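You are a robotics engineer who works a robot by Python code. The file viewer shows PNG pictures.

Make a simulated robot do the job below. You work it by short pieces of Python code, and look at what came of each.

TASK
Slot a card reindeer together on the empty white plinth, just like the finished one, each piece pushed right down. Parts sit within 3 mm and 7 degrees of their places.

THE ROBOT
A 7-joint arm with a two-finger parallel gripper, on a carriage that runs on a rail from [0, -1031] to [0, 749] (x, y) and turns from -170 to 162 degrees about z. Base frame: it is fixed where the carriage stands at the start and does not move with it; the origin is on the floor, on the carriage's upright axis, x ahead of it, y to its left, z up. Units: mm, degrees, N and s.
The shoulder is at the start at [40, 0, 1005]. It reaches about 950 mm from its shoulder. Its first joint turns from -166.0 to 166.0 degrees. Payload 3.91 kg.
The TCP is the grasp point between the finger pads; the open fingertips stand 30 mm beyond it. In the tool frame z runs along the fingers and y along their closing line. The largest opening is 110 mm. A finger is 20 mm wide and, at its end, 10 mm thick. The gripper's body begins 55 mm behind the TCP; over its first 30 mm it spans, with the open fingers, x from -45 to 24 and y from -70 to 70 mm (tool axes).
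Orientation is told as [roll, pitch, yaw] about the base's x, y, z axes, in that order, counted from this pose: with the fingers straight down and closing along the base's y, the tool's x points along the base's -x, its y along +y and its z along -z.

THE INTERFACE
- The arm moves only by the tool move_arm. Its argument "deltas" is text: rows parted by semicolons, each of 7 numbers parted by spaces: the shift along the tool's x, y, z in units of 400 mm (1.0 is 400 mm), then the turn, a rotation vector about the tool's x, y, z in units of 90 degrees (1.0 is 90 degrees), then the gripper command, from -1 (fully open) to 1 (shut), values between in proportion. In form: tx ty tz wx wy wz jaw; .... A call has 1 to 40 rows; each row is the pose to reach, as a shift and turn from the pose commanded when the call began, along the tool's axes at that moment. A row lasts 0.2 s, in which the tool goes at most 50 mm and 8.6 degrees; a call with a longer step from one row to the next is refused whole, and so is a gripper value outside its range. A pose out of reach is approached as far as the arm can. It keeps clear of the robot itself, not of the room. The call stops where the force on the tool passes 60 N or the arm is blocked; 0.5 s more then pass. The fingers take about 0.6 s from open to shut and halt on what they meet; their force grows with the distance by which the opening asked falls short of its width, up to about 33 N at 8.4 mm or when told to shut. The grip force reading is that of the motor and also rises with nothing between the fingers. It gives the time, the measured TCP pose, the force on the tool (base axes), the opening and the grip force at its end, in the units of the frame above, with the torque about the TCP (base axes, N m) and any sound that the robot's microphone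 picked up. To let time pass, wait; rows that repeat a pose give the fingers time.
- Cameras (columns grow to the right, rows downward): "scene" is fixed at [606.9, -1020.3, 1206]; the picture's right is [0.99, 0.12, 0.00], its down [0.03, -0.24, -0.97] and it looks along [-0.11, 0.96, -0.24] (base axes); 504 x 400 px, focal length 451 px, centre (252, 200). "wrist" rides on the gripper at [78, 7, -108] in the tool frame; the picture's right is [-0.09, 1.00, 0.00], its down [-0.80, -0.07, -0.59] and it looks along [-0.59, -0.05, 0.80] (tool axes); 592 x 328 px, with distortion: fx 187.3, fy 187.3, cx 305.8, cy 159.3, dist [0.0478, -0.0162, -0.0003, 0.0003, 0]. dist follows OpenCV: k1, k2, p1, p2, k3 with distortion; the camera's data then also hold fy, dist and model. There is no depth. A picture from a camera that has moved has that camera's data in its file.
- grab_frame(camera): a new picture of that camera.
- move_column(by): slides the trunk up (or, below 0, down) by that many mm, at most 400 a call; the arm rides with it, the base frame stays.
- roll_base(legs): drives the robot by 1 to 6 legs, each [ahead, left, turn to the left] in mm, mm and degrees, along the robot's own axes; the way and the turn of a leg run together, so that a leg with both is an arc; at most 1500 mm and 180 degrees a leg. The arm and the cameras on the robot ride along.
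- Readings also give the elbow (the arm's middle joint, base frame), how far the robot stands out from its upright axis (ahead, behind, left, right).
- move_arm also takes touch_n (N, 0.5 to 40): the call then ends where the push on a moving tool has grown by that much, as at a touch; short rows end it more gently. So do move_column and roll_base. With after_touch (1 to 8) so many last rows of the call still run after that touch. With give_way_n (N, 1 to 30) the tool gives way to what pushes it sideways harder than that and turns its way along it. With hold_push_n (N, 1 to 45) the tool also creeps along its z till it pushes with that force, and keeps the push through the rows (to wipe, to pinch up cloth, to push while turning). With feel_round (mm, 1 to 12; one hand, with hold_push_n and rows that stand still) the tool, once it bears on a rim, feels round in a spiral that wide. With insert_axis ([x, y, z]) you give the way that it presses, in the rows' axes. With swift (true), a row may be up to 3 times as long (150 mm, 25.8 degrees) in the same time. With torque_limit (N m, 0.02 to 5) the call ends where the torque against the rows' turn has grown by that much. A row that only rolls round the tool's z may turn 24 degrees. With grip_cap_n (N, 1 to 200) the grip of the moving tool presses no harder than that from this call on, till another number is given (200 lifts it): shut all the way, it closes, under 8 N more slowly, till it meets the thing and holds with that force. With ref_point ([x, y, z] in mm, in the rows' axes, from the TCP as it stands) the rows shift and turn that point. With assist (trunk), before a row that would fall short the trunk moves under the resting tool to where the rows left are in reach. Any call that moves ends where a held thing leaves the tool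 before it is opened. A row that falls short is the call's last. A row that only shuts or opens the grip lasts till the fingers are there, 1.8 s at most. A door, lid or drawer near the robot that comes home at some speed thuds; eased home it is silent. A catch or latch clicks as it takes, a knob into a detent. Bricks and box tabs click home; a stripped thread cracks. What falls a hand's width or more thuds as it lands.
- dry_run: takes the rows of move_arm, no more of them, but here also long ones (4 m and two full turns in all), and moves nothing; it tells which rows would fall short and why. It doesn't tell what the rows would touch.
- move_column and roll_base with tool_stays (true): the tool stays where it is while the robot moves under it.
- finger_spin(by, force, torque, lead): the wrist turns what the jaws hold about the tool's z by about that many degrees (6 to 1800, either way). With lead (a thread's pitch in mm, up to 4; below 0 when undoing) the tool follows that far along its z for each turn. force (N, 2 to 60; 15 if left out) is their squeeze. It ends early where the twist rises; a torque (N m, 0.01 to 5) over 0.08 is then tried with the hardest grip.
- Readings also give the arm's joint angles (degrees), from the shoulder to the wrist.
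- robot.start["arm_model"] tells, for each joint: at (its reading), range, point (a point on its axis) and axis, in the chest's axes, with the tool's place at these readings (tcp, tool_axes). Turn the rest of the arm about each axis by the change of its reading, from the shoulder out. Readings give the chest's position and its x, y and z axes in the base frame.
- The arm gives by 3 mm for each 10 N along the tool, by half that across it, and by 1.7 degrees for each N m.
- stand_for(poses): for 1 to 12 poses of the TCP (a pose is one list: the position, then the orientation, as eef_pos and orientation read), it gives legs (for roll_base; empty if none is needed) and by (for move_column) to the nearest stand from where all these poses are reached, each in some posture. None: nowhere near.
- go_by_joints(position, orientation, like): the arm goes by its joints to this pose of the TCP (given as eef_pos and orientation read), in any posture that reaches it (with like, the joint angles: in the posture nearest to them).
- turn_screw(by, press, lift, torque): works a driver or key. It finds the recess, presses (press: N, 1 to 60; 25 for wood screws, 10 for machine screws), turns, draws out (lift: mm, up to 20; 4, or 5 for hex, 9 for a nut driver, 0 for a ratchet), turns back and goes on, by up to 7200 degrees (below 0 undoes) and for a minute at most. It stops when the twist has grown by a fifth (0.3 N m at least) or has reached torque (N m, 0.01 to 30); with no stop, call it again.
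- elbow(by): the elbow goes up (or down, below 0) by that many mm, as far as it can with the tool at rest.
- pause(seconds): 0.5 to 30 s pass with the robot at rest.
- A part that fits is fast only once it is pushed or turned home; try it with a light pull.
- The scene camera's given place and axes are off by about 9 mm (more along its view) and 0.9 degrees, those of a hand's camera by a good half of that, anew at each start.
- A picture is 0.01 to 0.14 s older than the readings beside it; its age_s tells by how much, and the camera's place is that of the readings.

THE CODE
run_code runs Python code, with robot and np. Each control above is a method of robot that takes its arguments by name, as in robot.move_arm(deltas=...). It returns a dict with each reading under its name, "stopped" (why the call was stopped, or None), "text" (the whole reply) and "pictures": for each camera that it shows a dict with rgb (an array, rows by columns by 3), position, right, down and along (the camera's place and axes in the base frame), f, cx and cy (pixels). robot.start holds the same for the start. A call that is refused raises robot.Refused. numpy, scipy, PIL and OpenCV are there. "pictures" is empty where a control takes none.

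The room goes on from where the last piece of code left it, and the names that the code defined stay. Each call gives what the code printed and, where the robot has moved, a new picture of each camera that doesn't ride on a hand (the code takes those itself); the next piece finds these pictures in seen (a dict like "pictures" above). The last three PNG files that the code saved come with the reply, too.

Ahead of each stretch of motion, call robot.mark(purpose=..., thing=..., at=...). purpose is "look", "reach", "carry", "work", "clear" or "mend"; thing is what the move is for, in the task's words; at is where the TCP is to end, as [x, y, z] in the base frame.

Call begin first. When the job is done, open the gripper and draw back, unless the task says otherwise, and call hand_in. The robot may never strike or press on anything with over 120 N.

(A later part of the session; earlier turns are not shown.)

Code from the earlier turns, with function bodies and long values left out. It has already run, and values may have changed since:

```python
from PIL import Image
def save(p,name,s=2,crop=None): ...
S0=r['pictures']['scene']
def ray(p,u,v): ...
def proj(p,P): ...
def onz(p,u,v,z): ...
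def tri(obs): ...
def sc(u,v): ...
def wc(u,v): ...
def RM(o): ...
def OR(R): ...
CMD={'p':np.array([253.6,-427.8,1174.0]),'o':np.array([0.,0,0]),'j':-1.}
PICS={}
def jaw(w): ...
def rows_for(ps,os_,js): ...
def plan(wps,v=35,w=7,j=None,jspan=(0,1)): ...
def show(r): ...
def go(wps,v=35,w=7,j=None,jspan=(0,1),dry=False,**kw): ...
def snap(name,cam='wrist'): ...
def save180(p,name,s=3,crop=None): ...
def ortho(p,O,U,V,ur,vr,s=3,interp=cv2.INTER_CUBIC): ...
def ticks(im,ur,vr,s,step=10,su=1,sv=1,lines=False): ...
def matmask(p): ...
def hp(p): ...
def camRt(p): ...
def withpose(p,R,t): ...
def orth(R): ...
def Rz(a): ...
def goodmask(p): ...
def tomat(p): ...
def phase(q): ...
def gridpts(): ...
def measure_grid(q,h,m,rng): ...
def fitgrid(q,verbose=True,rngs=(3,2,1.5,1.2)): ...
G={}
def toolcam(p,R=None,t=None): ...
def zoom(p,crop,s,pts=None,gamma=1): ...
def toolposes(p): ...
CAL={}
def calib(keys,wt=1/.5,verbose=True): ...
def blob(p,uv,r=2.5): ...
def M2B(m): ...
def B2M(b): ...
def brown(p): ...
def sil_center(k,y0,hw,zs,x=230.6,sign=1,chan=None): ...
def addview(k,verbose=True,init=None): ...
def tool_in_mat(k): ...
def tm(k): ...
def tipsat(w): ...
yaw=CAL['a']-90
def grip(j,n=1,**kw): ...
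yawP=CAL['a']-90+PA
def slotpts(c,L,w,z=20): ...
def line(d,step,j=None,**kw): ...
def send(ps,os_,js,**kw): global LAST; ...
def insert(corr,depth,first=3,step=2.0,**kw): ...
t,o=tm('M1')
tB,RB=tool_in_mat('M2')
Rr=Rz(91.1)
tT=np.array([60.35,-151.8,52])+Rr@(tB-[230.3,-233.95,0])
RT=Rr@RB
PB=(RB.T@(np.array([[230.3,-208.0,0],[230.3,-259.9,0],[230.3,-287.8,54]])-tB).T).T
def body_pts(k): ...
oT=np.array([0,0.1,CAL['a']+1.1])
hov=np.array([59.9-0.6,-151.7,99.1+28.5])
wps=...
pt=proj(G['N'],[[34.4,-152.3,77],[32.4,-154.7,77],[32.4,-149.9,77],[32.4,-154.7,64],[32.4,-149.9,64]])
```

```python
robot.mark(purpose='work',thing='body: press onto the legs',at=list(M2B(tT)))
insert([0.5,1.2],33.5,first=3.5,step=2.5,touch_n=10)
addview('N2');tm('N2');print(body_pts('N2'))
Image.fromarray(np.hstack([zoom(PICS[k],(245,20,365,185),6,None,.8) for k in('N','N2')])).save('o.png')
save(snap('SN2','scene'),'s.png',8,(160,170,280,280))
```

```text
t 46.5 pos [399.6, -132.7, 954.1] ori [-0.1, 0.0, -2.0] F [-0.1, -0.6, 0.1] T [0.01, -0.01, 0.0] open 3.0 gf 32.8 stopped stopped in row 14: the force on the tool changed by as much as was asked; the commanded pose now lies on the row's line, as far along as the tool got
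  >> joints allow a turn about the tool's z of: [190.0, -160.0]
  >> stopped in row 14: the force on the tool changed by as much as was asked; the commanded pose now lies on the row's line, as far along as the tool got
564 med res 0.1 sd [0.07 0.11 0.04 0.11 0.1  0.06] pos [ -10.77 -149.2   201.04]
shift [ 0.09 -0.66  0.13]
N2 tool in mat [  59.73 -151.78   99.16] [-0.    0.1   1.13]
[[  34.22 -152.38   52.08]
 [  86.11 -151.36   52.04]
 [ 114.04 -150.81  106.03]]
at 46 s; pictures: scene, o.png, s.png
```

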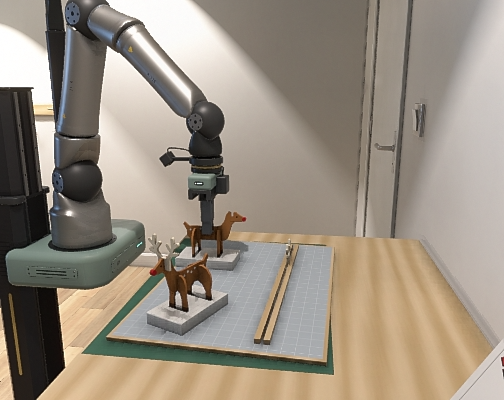

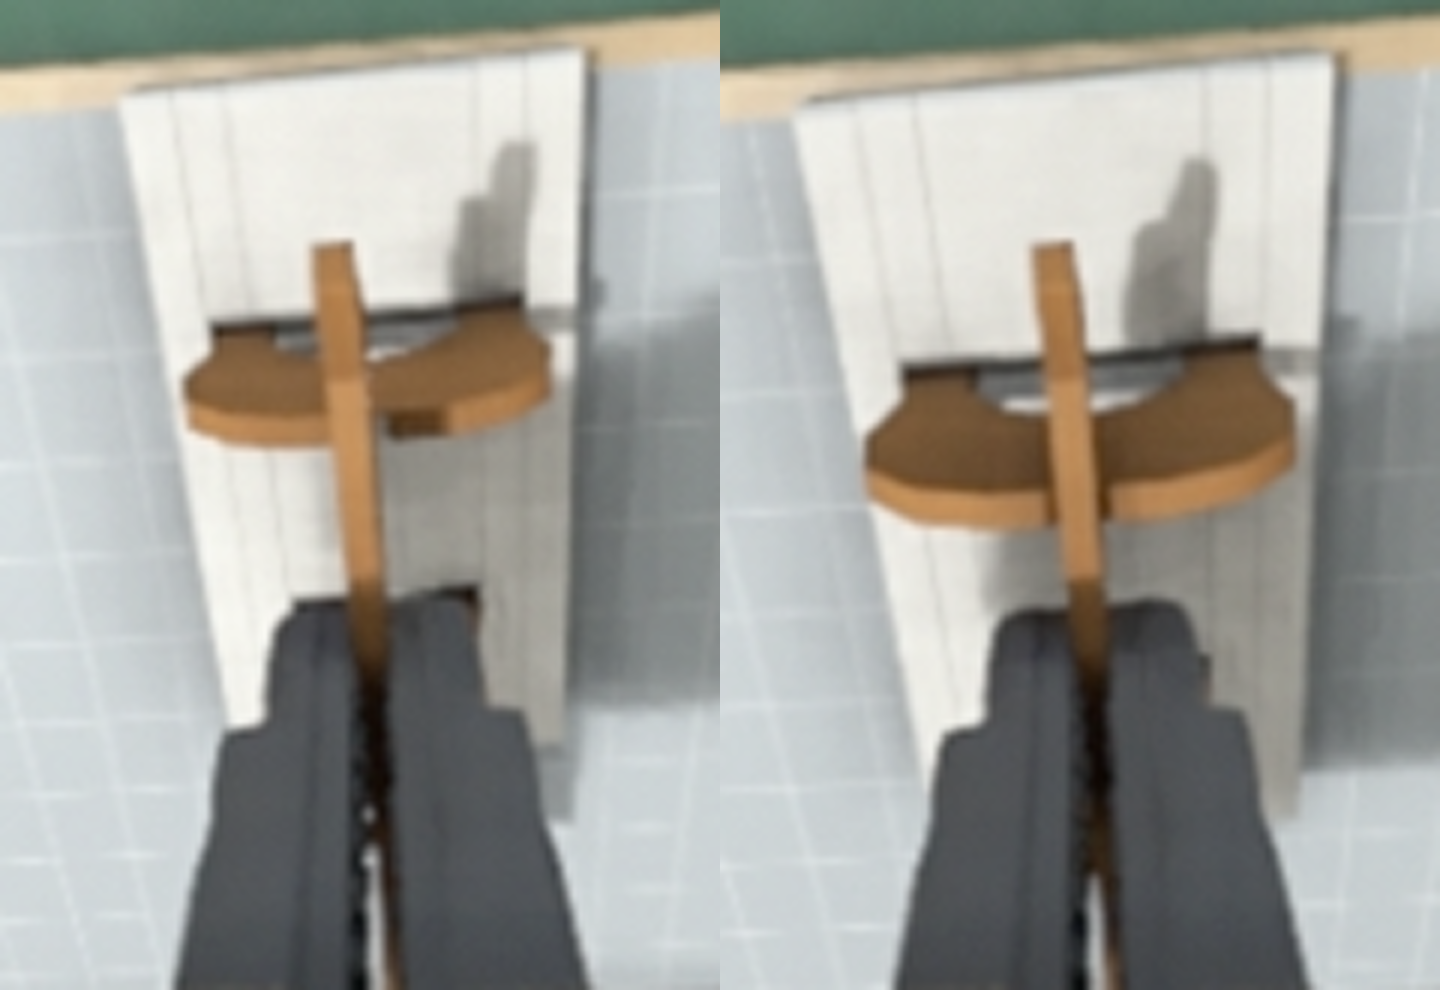

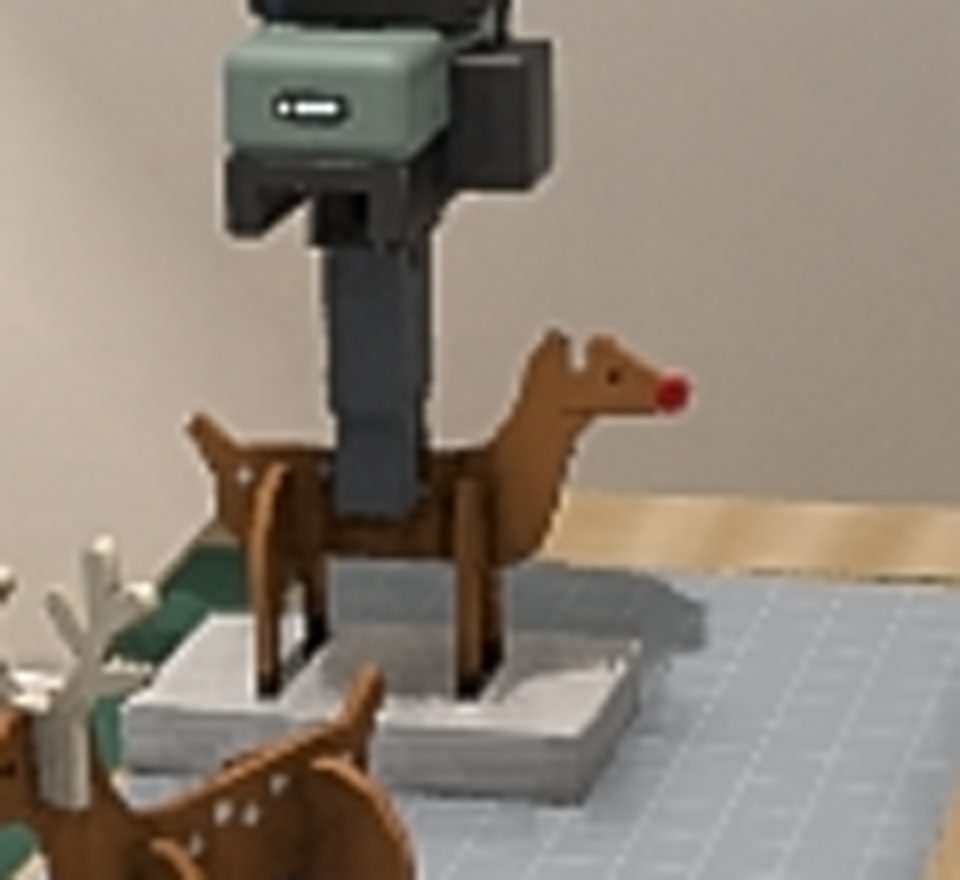

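```python
ims=[]
for k in 'ABCD':
    ur=(95,175);vr=(-65,0)
    ims.append(ticks(ortho(G[k],[228.3,0,0],[0,-1,0],[0,0,-1],ur,vr,10),ur,vr,10,5,-1,-1))
Image.fromarray(np.vstack([np.hstack(ims[:2]),np.hstack(ims[2:])])).save('o.png')
Image.fromarray(np.hstack([zoom(S0,(140,225,195,290),14),zoom(PICS['A'],(215,45,270,125),11)[:910].repeat(1,0)[:880].copy() if False else zoom(PICS['SN2'],(140,225,195,290),14)])).save('o2.png')
```

```text
at 46 s; pictures: o.png, o2.png
```

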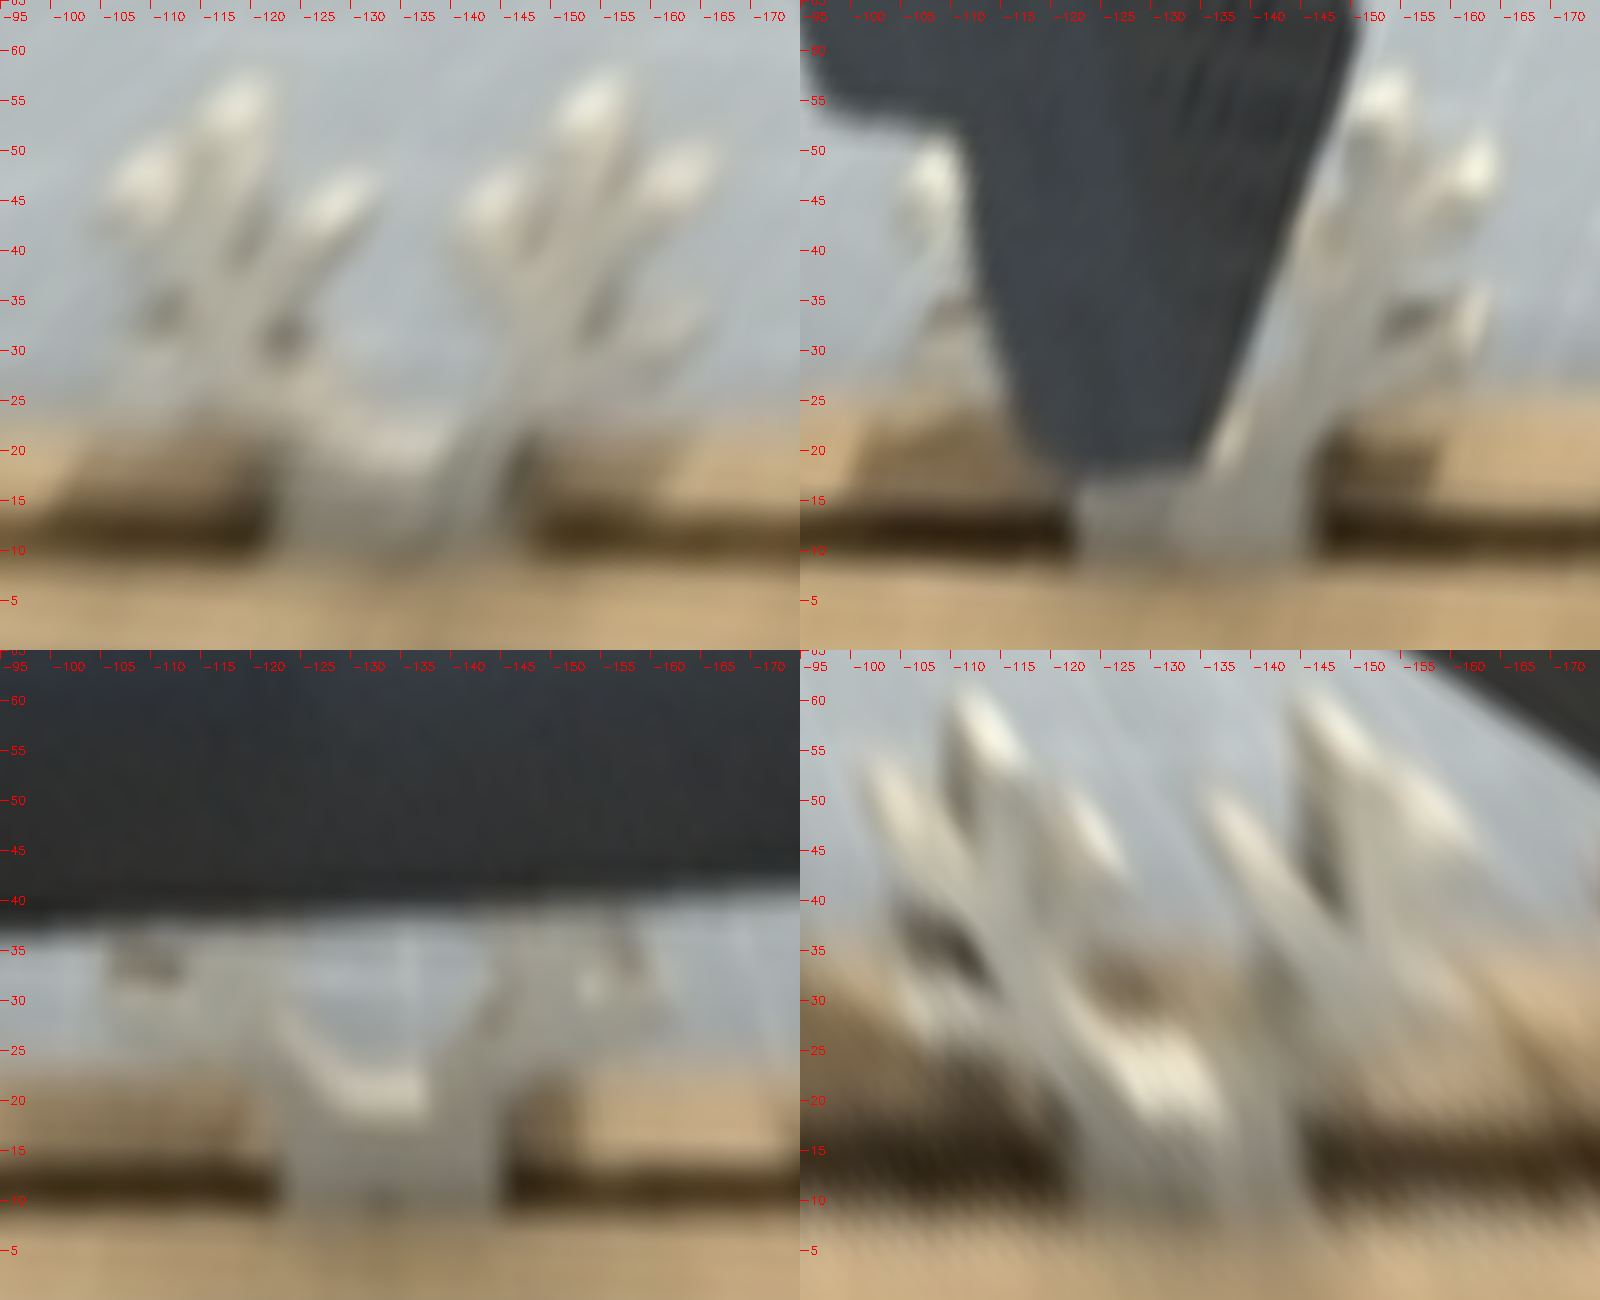

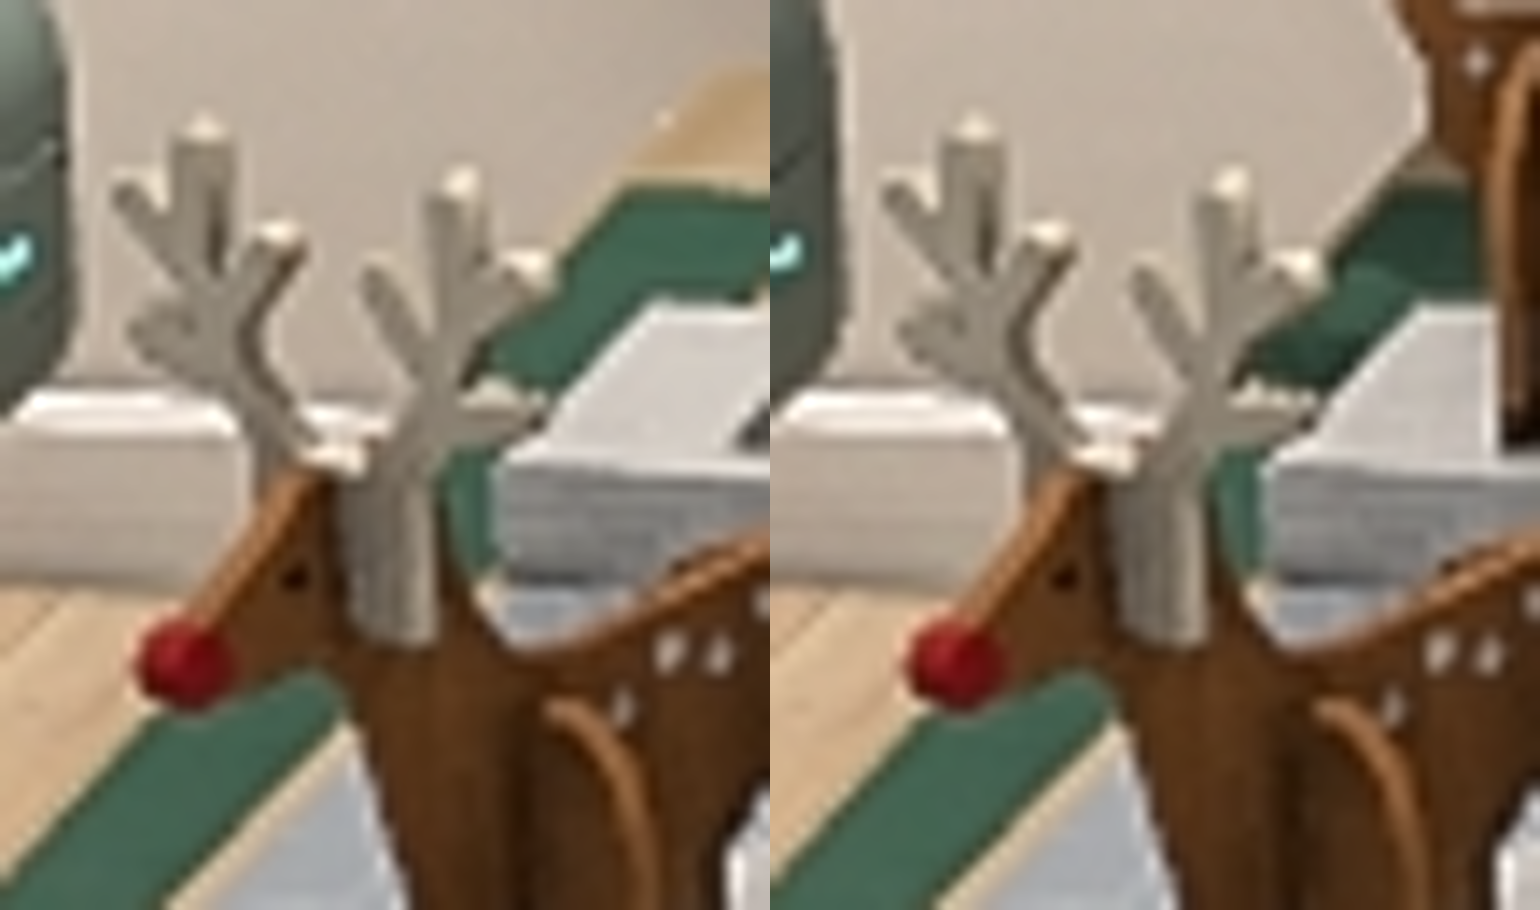

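```python
robot.mark(purpose='clear',thing='body',at=list(M2B([59.7,-151.8,125])))
grip(jaw(20))
addview('N3');tm('N3')
robot.mark(purpose='reach',thing='antlers',at=list(M2B([230.3,-146.7,52])))
c=B2M(CMD['p']);print(c)
go([(M2B([c[0],c[1],124]),CMD['o']),(M2B([76,-151,160]),[0,0,-14]),(M2B([150,-148,162]),[0,0,-58]),(M2B([221,-147,125]),[0,0,yaw+4]),(M2B([229.5,-147,92]),[0,0,yaw])],v=32)
addview('O');tm('O')
Image.fromarray(np.hstack([zoom(PICS['N3'],(245,20,365,185),6,None,.8),zoom(PICS['O'],(245,20,365,185),6,None,1)])).save('o.png')
ims=[]
for k in 'EO':
  for z in(43,53):
    ur=(215,245);vr=(-175,-95)
    ims.append(ticks(ortho(G[k],[0,0,z],[1,0,0],[0,1,0],ur,vr,12),ur,vr,12,5,1,1))
Image.fromarray(np.hstack(ims)).save('o2.png')
```

```text
t 47.0 pos [399.5, -131.8, 954.0] ori [-0.1, 0.0, -2.0] F [0.4, -1.0, 1.1] T [0.0, 0.01, 0.02] open 20.0 gf 0.1 stopped None
  >> mean force: [0.29, 0.45, -0.02]
  >> joints allow a turn about the tool's z of: [190.0, -160.0]
534 med res 0.101 sd [0.07 0.11 0.04 0.11 0.1  0.06] pos [ -11.   -148.13  201.  ]
shift [ 0.54 -1.6   0.04]
N3 tool in mat [  59.51 -150.71   99.12] [-0.01  0.1   1.13]
[  59.83 -150.49   98.42]
t 50.9 pos [570.8, -138.3, 947.9] ori [0.0, 0.0, -93.0] F [0.2, 0.1, 0.0] T [0.0, -0.02, -0.01] open 20.0 gf 0.0 stopped None
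  >> joints allow a turn about the tool's z of: [140.0, -290.0]
348 med res 0.1 sd [0.11 0.12 0.05 0.13 0.12 0.11] pos [234.29 -76.91 194.31]
shift [ 0.22 -0.21 -0.05]
O tool in mat [ 230.77 -147.39   92.44] [  0.1    0.08 -89.78]
at 51 s; pictures: scene, o.png, o2.png
```

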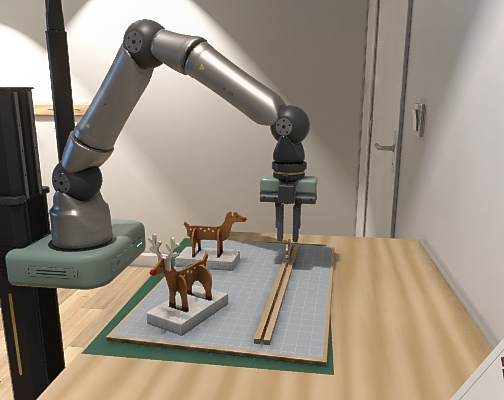

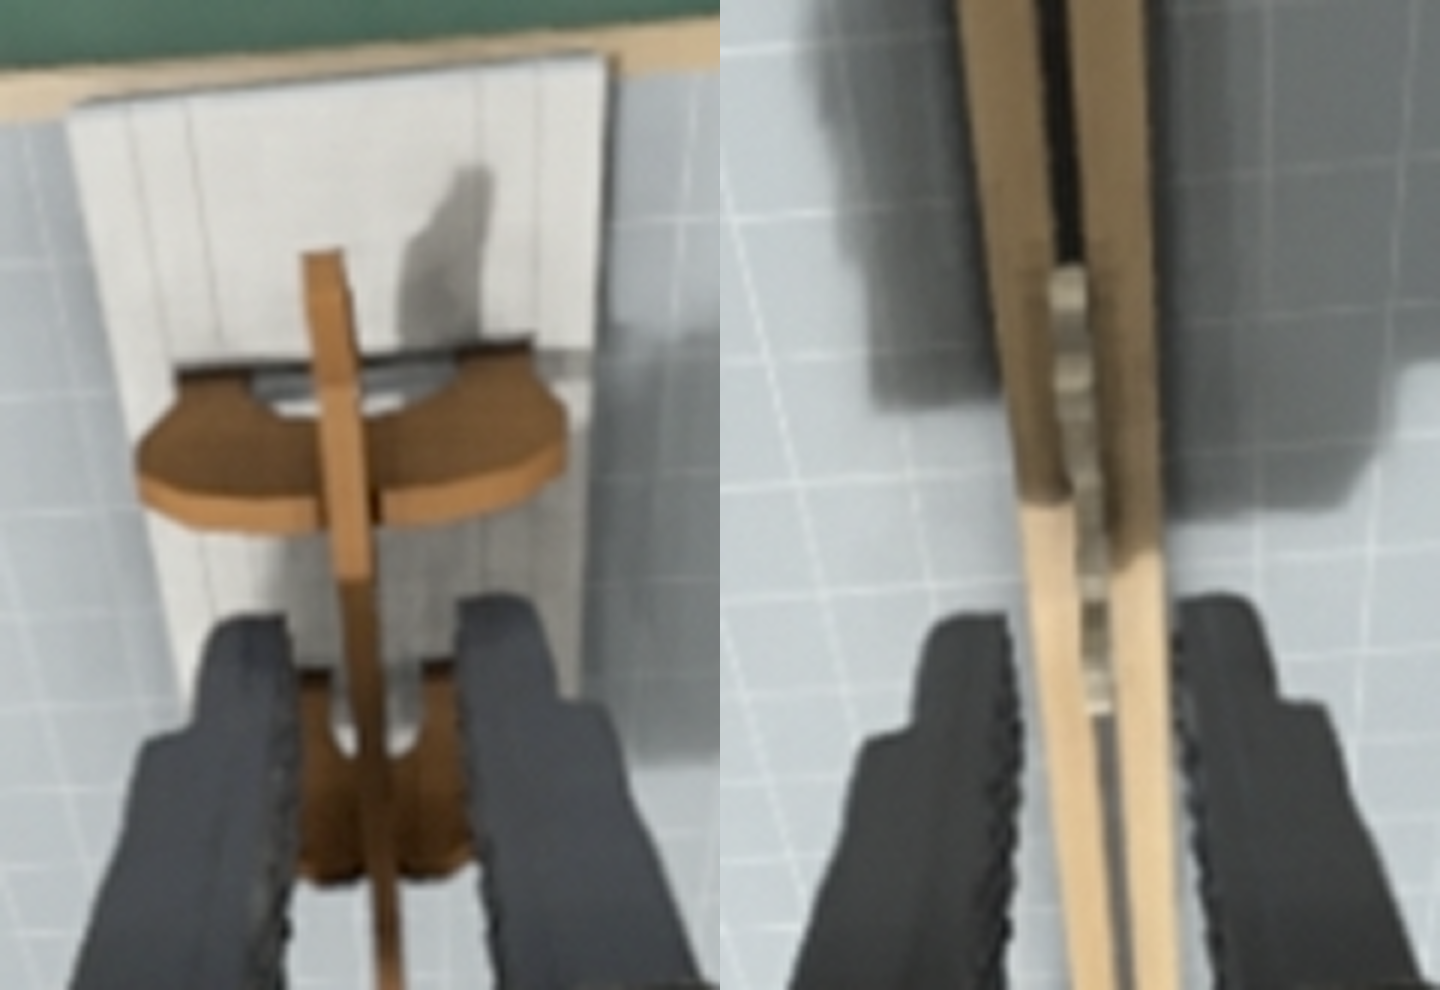

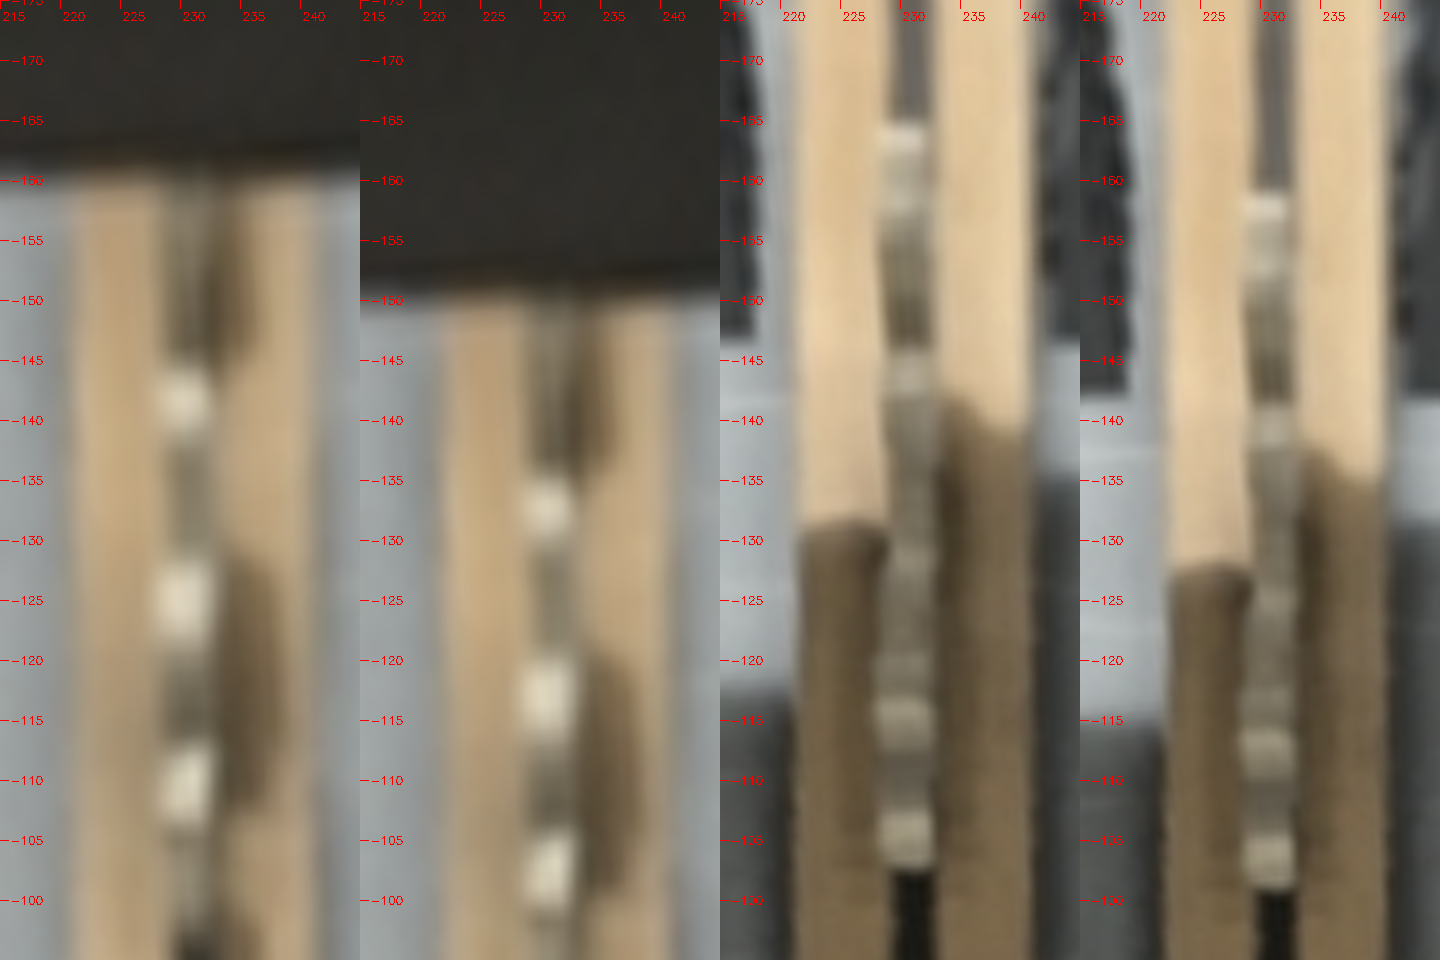

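```python
go([(CMD['p']+CAL['Q']@[-0.35,0.5,-40.5],CMD['o']+[0,0,-.1])],v=20,j=jaw(12))
addview('O1');t,o=tm('O1')
if abs(t[0]-230.4)<1.5 and abs(LAST['contact_force'][2])<3:
    p1=CMD['p']+CAL['Q']@[230.4-t[0] if abs(230.4-t[0])>.35 else 0,0,0]
    send([p1]*3,[CMD['o'].copy()]*3,[jaw(8),1,1])
    addview('O2');tm('O2')
Image.fromarray(np.hstack([zoom(PICS[k],(245,20,365,185),6,None,.8) for k in('O1','O2') if k in PICS])).save('o.png')
ims=[]
for z in(82,):
  for k in('N2','N3'):
    ur=(-165,-138);vr=(0,75)
    ims.append(ticks(ortho(G[k],[0,0,z],[0,1,0],[1,0,0],ur,vr,12),ur,vr,12,5,1,1))
Image.fromarray(np.hstack(ims)).save('o2.png')
```

```text
t 52.0 pos [570.4, -137.6, 907.0] ori [0.0, 0.0, -93.2] F [0.1, 0.0, -0.4] T [0.0, 0.0, -0.05] open 12.4 gf 0.1 stopped None
  >> joints allow a turn about the tool's z of: [140.0, -290.0]
291 med res 0.095 sd [0.11 0.09 0.04 0.08 0.1  0.07] pos [234.21 -74.6  153.07]
shift [ 0.99  0.56 -0.27]
O1 tool in mat [ 230.2  -145.03   51.18] [  0.07   0.09 -90.13]
t 52.9 pos [570.4, -137.7, 907.0] ori [0.0, 0.0, -93.2] F [0.7, -0.1, 0.1] T [-0.02, -0.01, -0.01] open 3.6 gf 33.2 stopped None
  >> mean force: [0.06, -0.13, 0.18]
  >> joints allow a turn about the tool's z of: [140.0, -290.0]
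298 med res 0.098 sd [0.11 0.09 0.04 0.08 0.1  0.07] pos [234.16 -74.65 153.07]
shift [ 1.    0.56 -0.26]
O2 tool in mat [ 230.18 -145.07   51.18] [  0.08   0.1  -90.13]
at 53 s; pictures: scene, o.png, o2.png
```

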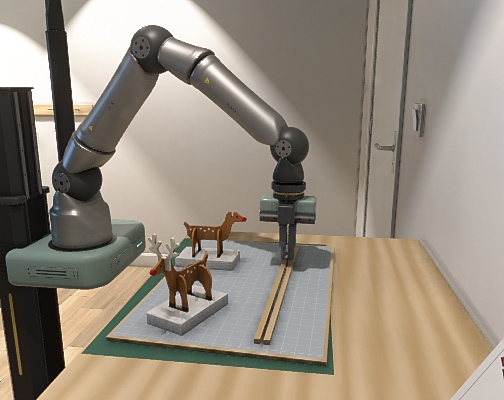

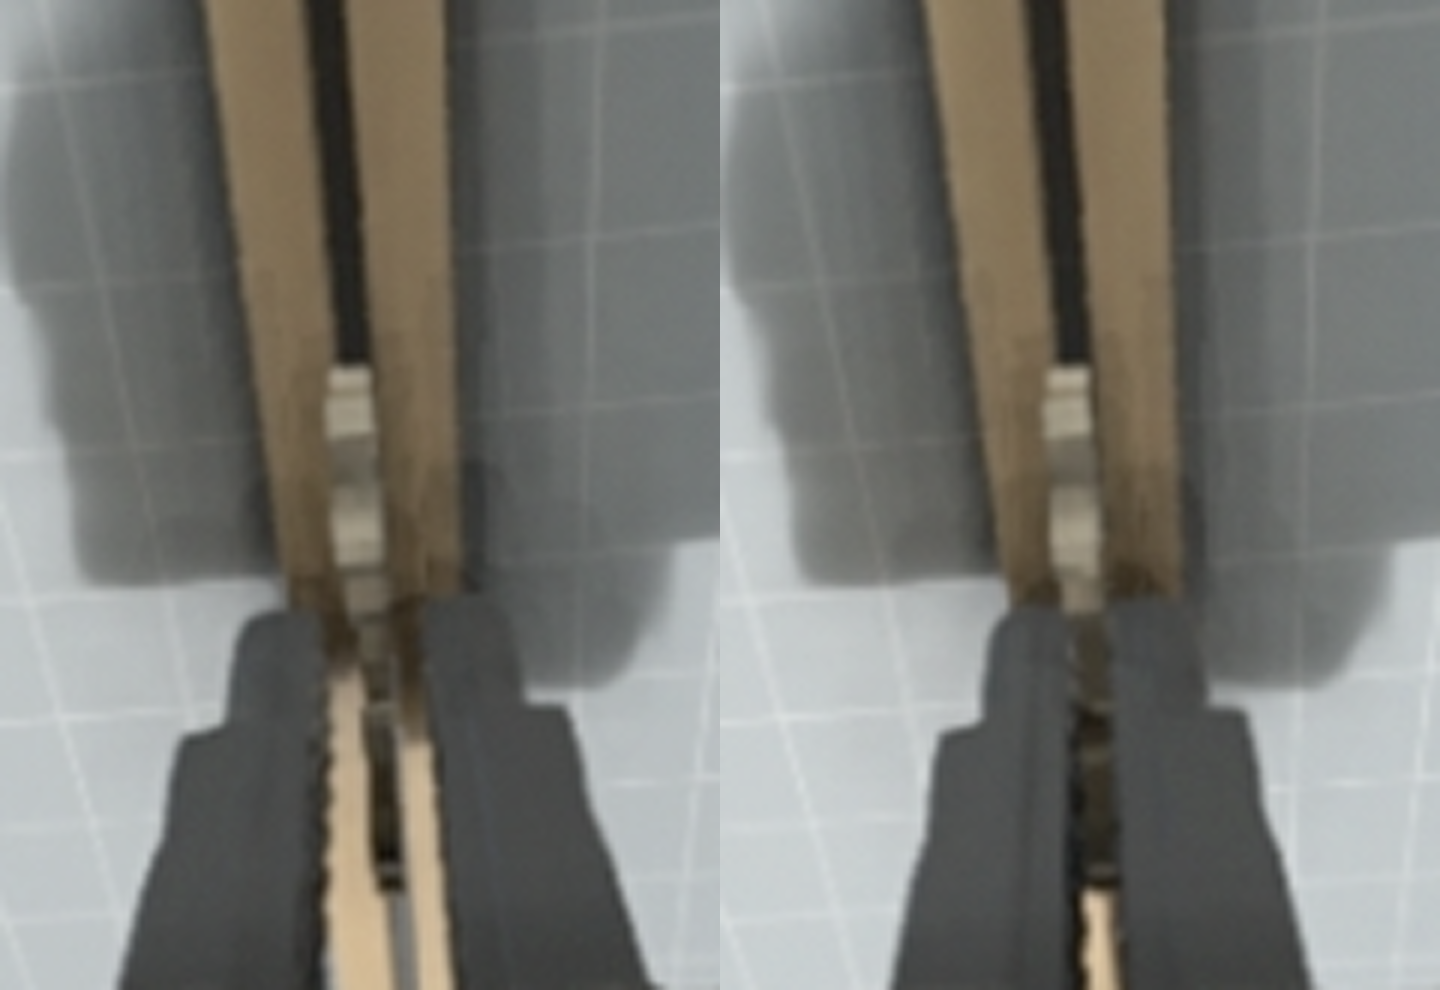

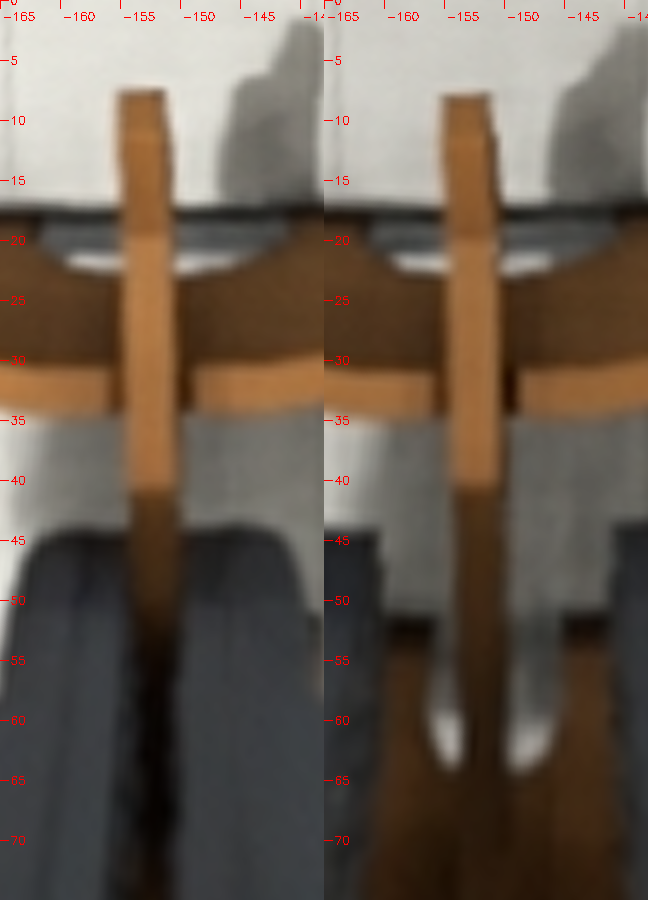

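```python
tA,RA=tool_in_mat('O2');PAnt=RA.T@(np.array([230.3,-133.6,0])-tA);PAnt[1]=-0.05;print(PAnt)
def ant(k):
    t,R=tool_in_mat(k);return R@PAnt+t
robot.mark(purpose='carry',thing='antlers',at=list(M2B([114.5,-162.3,147.2])))
go([(CMD['p']+[0,0,24],CMD['o']),(M2B([212,-148,140]),[0,0,yaw+.3]),(M2B([160,-156,184]),[0,0,yaw+.7]),(M2B([120,-161.5,182]),[0,0,yawP]),(M2B([113.8,-162.3,170]),[0,0,yawP])],v=28)
addview('P');tm('P');print(ant('P'))
pt=proj(G['P'],[[114.3+sx*2.4,-150.8+2,z] for sx in(-1,1) for z in(106,114.5)])
Image.fromarray(np.hstack([zoom(PICS['O2'],(245,20,365,185),6,None,.8),zoom(PICS['P'],(245,20,365,185),6,pt,.8)])).save('o.png')
save(snap('SP','scene'),'s.png',8,(170,160,290,270))
```

```text
[11.38 -0.05 51.2 ]
t 55.4 pos [452.5, -147.7, 1025.6] ori [-0.1, -0.1, -92.3] F [0.6, -1.1, -0.1] T [-0.02, -0.01, 0.0] open 3.6 gf 33.3 stopped None
  >> joints allow a turn about the tool's z of: [100.0, -250.0]
382 med res 0.101 sd [0.19 0.17 0.05 0.26 0.27 0.15] pos [117.89 -91.86 272.65]
shift [1.08 0.19 0.39]
P tool in mat [ 114.73 -162.8   171.09] [ -0.12  -0.16 -89.18]
[ 114.42 -151.57  119.85]
at 55 s; pictures: scene, o.png, s.png
```

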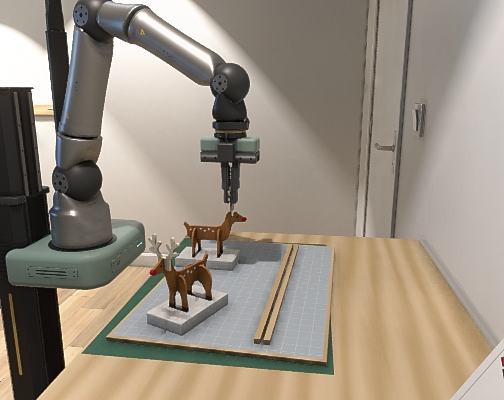

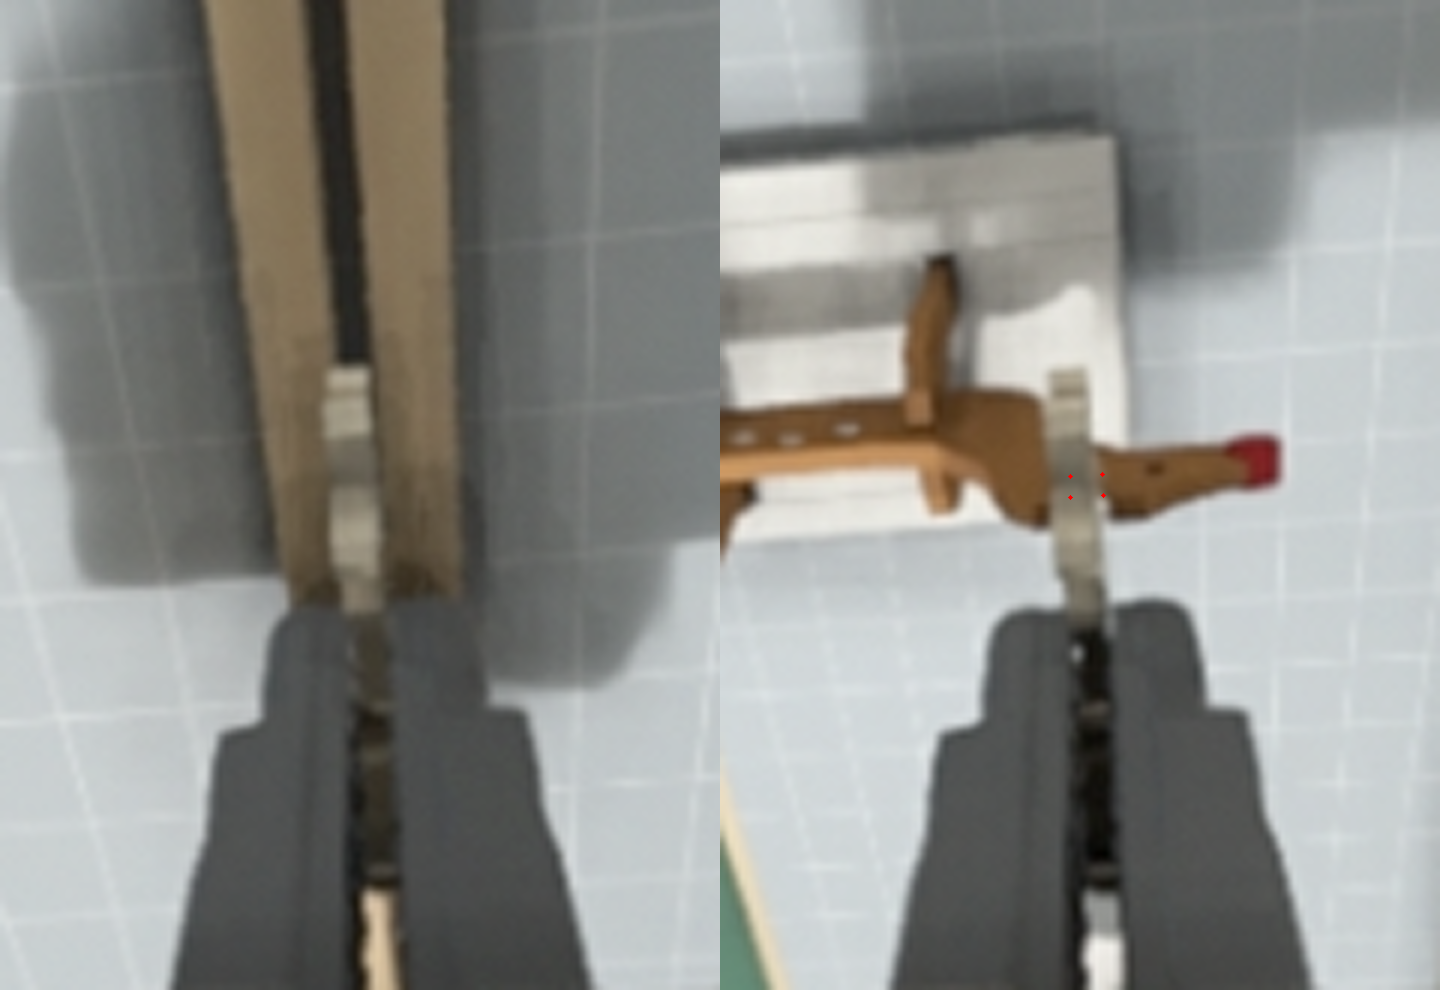

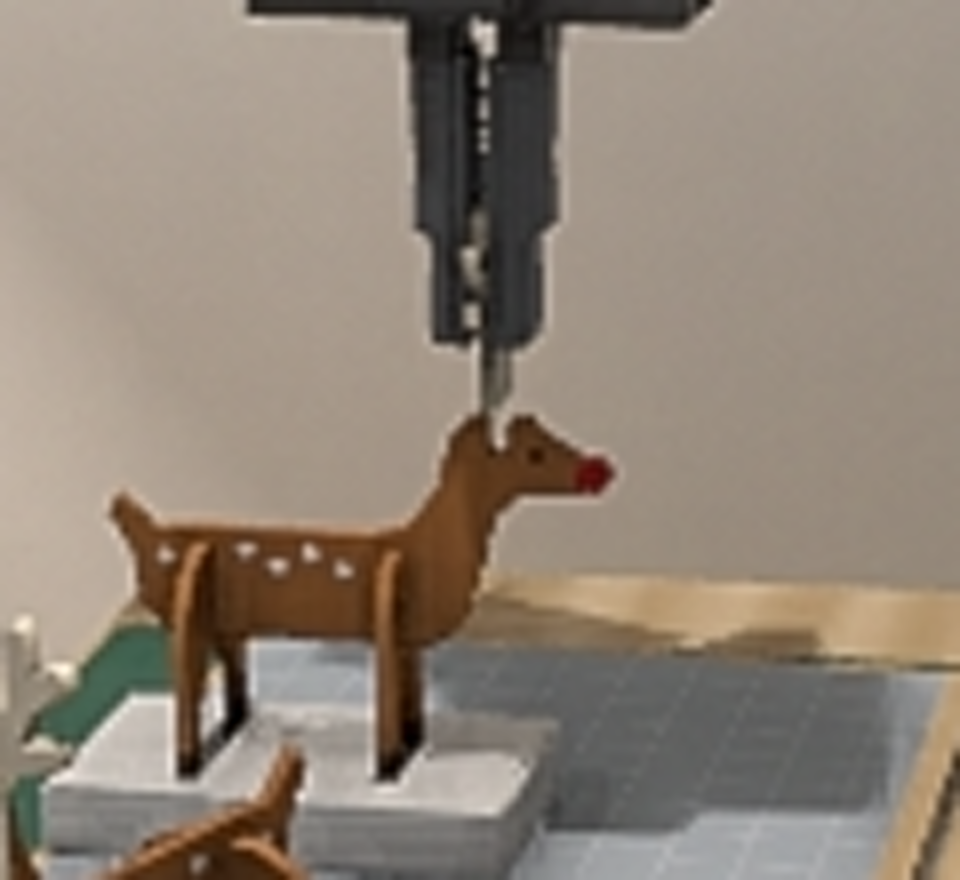

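```python
def dark(p,uv,r=2.5):
    q=dict(p);q['rgb']=np.repeat(255-p['rgb'][...,:1],3,2);return blob(q,uv,r)
def onplane(p,uv,O,N):
    o,d=ray(p,*uv);return o+d*((np.array(O)-o)@N)/(d@N)
for k in 'AB':
    print(k,onplane(G[k],dark(G[k],proj(G[k],[228.2,-297.9,54])[0],2),[228.2,0,0],np.array([1.,0,0])))
def eye(k):
    uv=dark(G[k],proj(G[k],[124.4,-148.5,106])[0],2);X=onz(G[k],*uv,106.0);print(k,'eye',X)
    for (sy,sz) in[(-218.9,24),(-227.9,20.3),(-236.8,24.4),(-245.9,20.1)]:
        X0=np.array([60.35,-151.8,52])+Rz(91.1)@[2.2,sy+233.95,sz]
        print(X0,onz(G[k],*blob(G[k],proj(G[k],X0)[0],1.5),X0[2])-X0)
eye('P')
ur=(60,150);vr=(-165,-135)
Image.fromarray(np.vstack([ticks(ortho(G['P'],[0,0,z],[1,0,0],[0,1,0],ur,vr,14),ur,vr,14,5,1,1) for z in(81,114.5)])).save('o.png')
```

```text
A [ 228.2  -297.52   53.84]
B [ 228.2  -297.87   53.99]
P eye [ 124.45 -148.45  106.  ]
[  45.26 -149.89   76.  ] [-0.16 -0.59  0.  ]
[  54.26 -149.72   72.3 ] [ 0.15 -0.32  0.  ]
[  63.16 -149.55   76.4 ] [ 0.33 -0.19  0.  ]
[  72.26 -149.37   72.1 ] [ 0.31 -0.34  0.  ]
at 55 s; pictures: o.png
```

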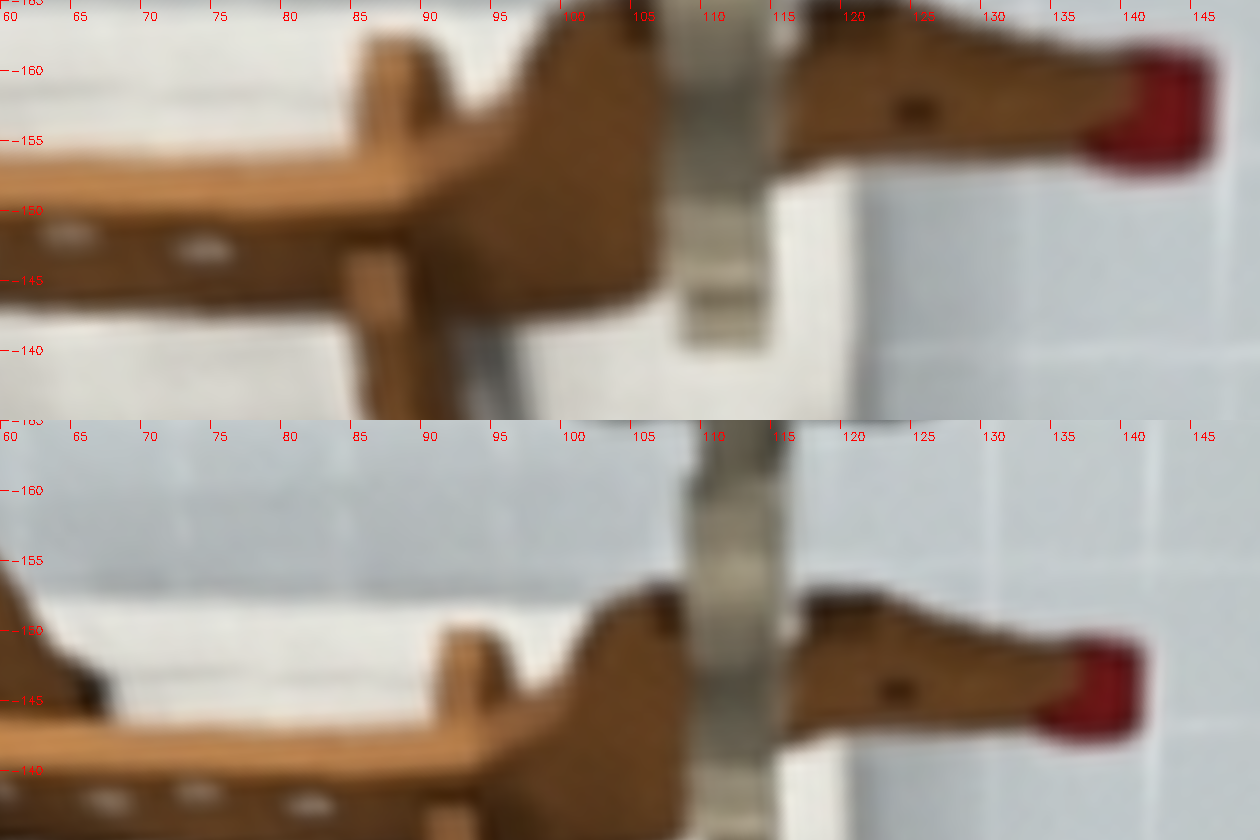

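```python
robot.mark(purpose='work',thing='antlers: press into the head',at=list(M2B([114.7,-162.1,147.2])))
insert([0.0,0.7],28,first=3.5,step=2.2,touch_n=8)
addview('P2');tm('P2');print(ant('P2'));eye('P2')
Image.fromarray(np.hstack([zoom(PICS[k],(245,20,365,185),6,None,.8) for k in('P','P2')])).save('o.png')
save(snap('SP2','scene'),'s.png',8,(170,160,290,270))
```

```text
t 58.7 pos [453.5, -147.4, 1003.8] ori [-0.1, -0.1, -92.3] F [1.1, -0.7, 1.8] T [0.0, 0.0, -0.01] open 3.6 gf 33.3 stopped stopped in row 14: the force on the tool changed by as much as was asked; the commanded pose now lies on the row's line, as far along as the tool got
  >> joints allow a turn about the tool's z of: [100.0, -250.0]
  >> stopped in row 14: the force on the tool changed by as much as was asked; the commanded pose now lies on the row's line, as far along as the tool got
385 med res 0.1 sd [0.17 0.14 0.05 0.21 0.22 0.13] pos [117.34 -91.86 249.4 ]
shift [ 0.02  0.09 -0.5 ]
P2 tool in mat [ 114.36 -162.68  147.75] [ -0.01  -0.09 -89.19]
[ 114.14 -151.38   96.52]
P2 eye [ 123.73 -148.88  106.  ]
[  45.26 -149.89   76.  ] [-1.03 -0.66  0.  ]
[  54.26 -149.72   72.3 ] [-0.77 -0.5  -0.  ]
[  63.16 -149.55   76.4 ] [-0.73 -0.46  0.  ]
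[  72.26 -149.37   72.1 ] [-0.91 -0.57  0.  ]
at 59 s; pictures: scene, o.png, s.png
```

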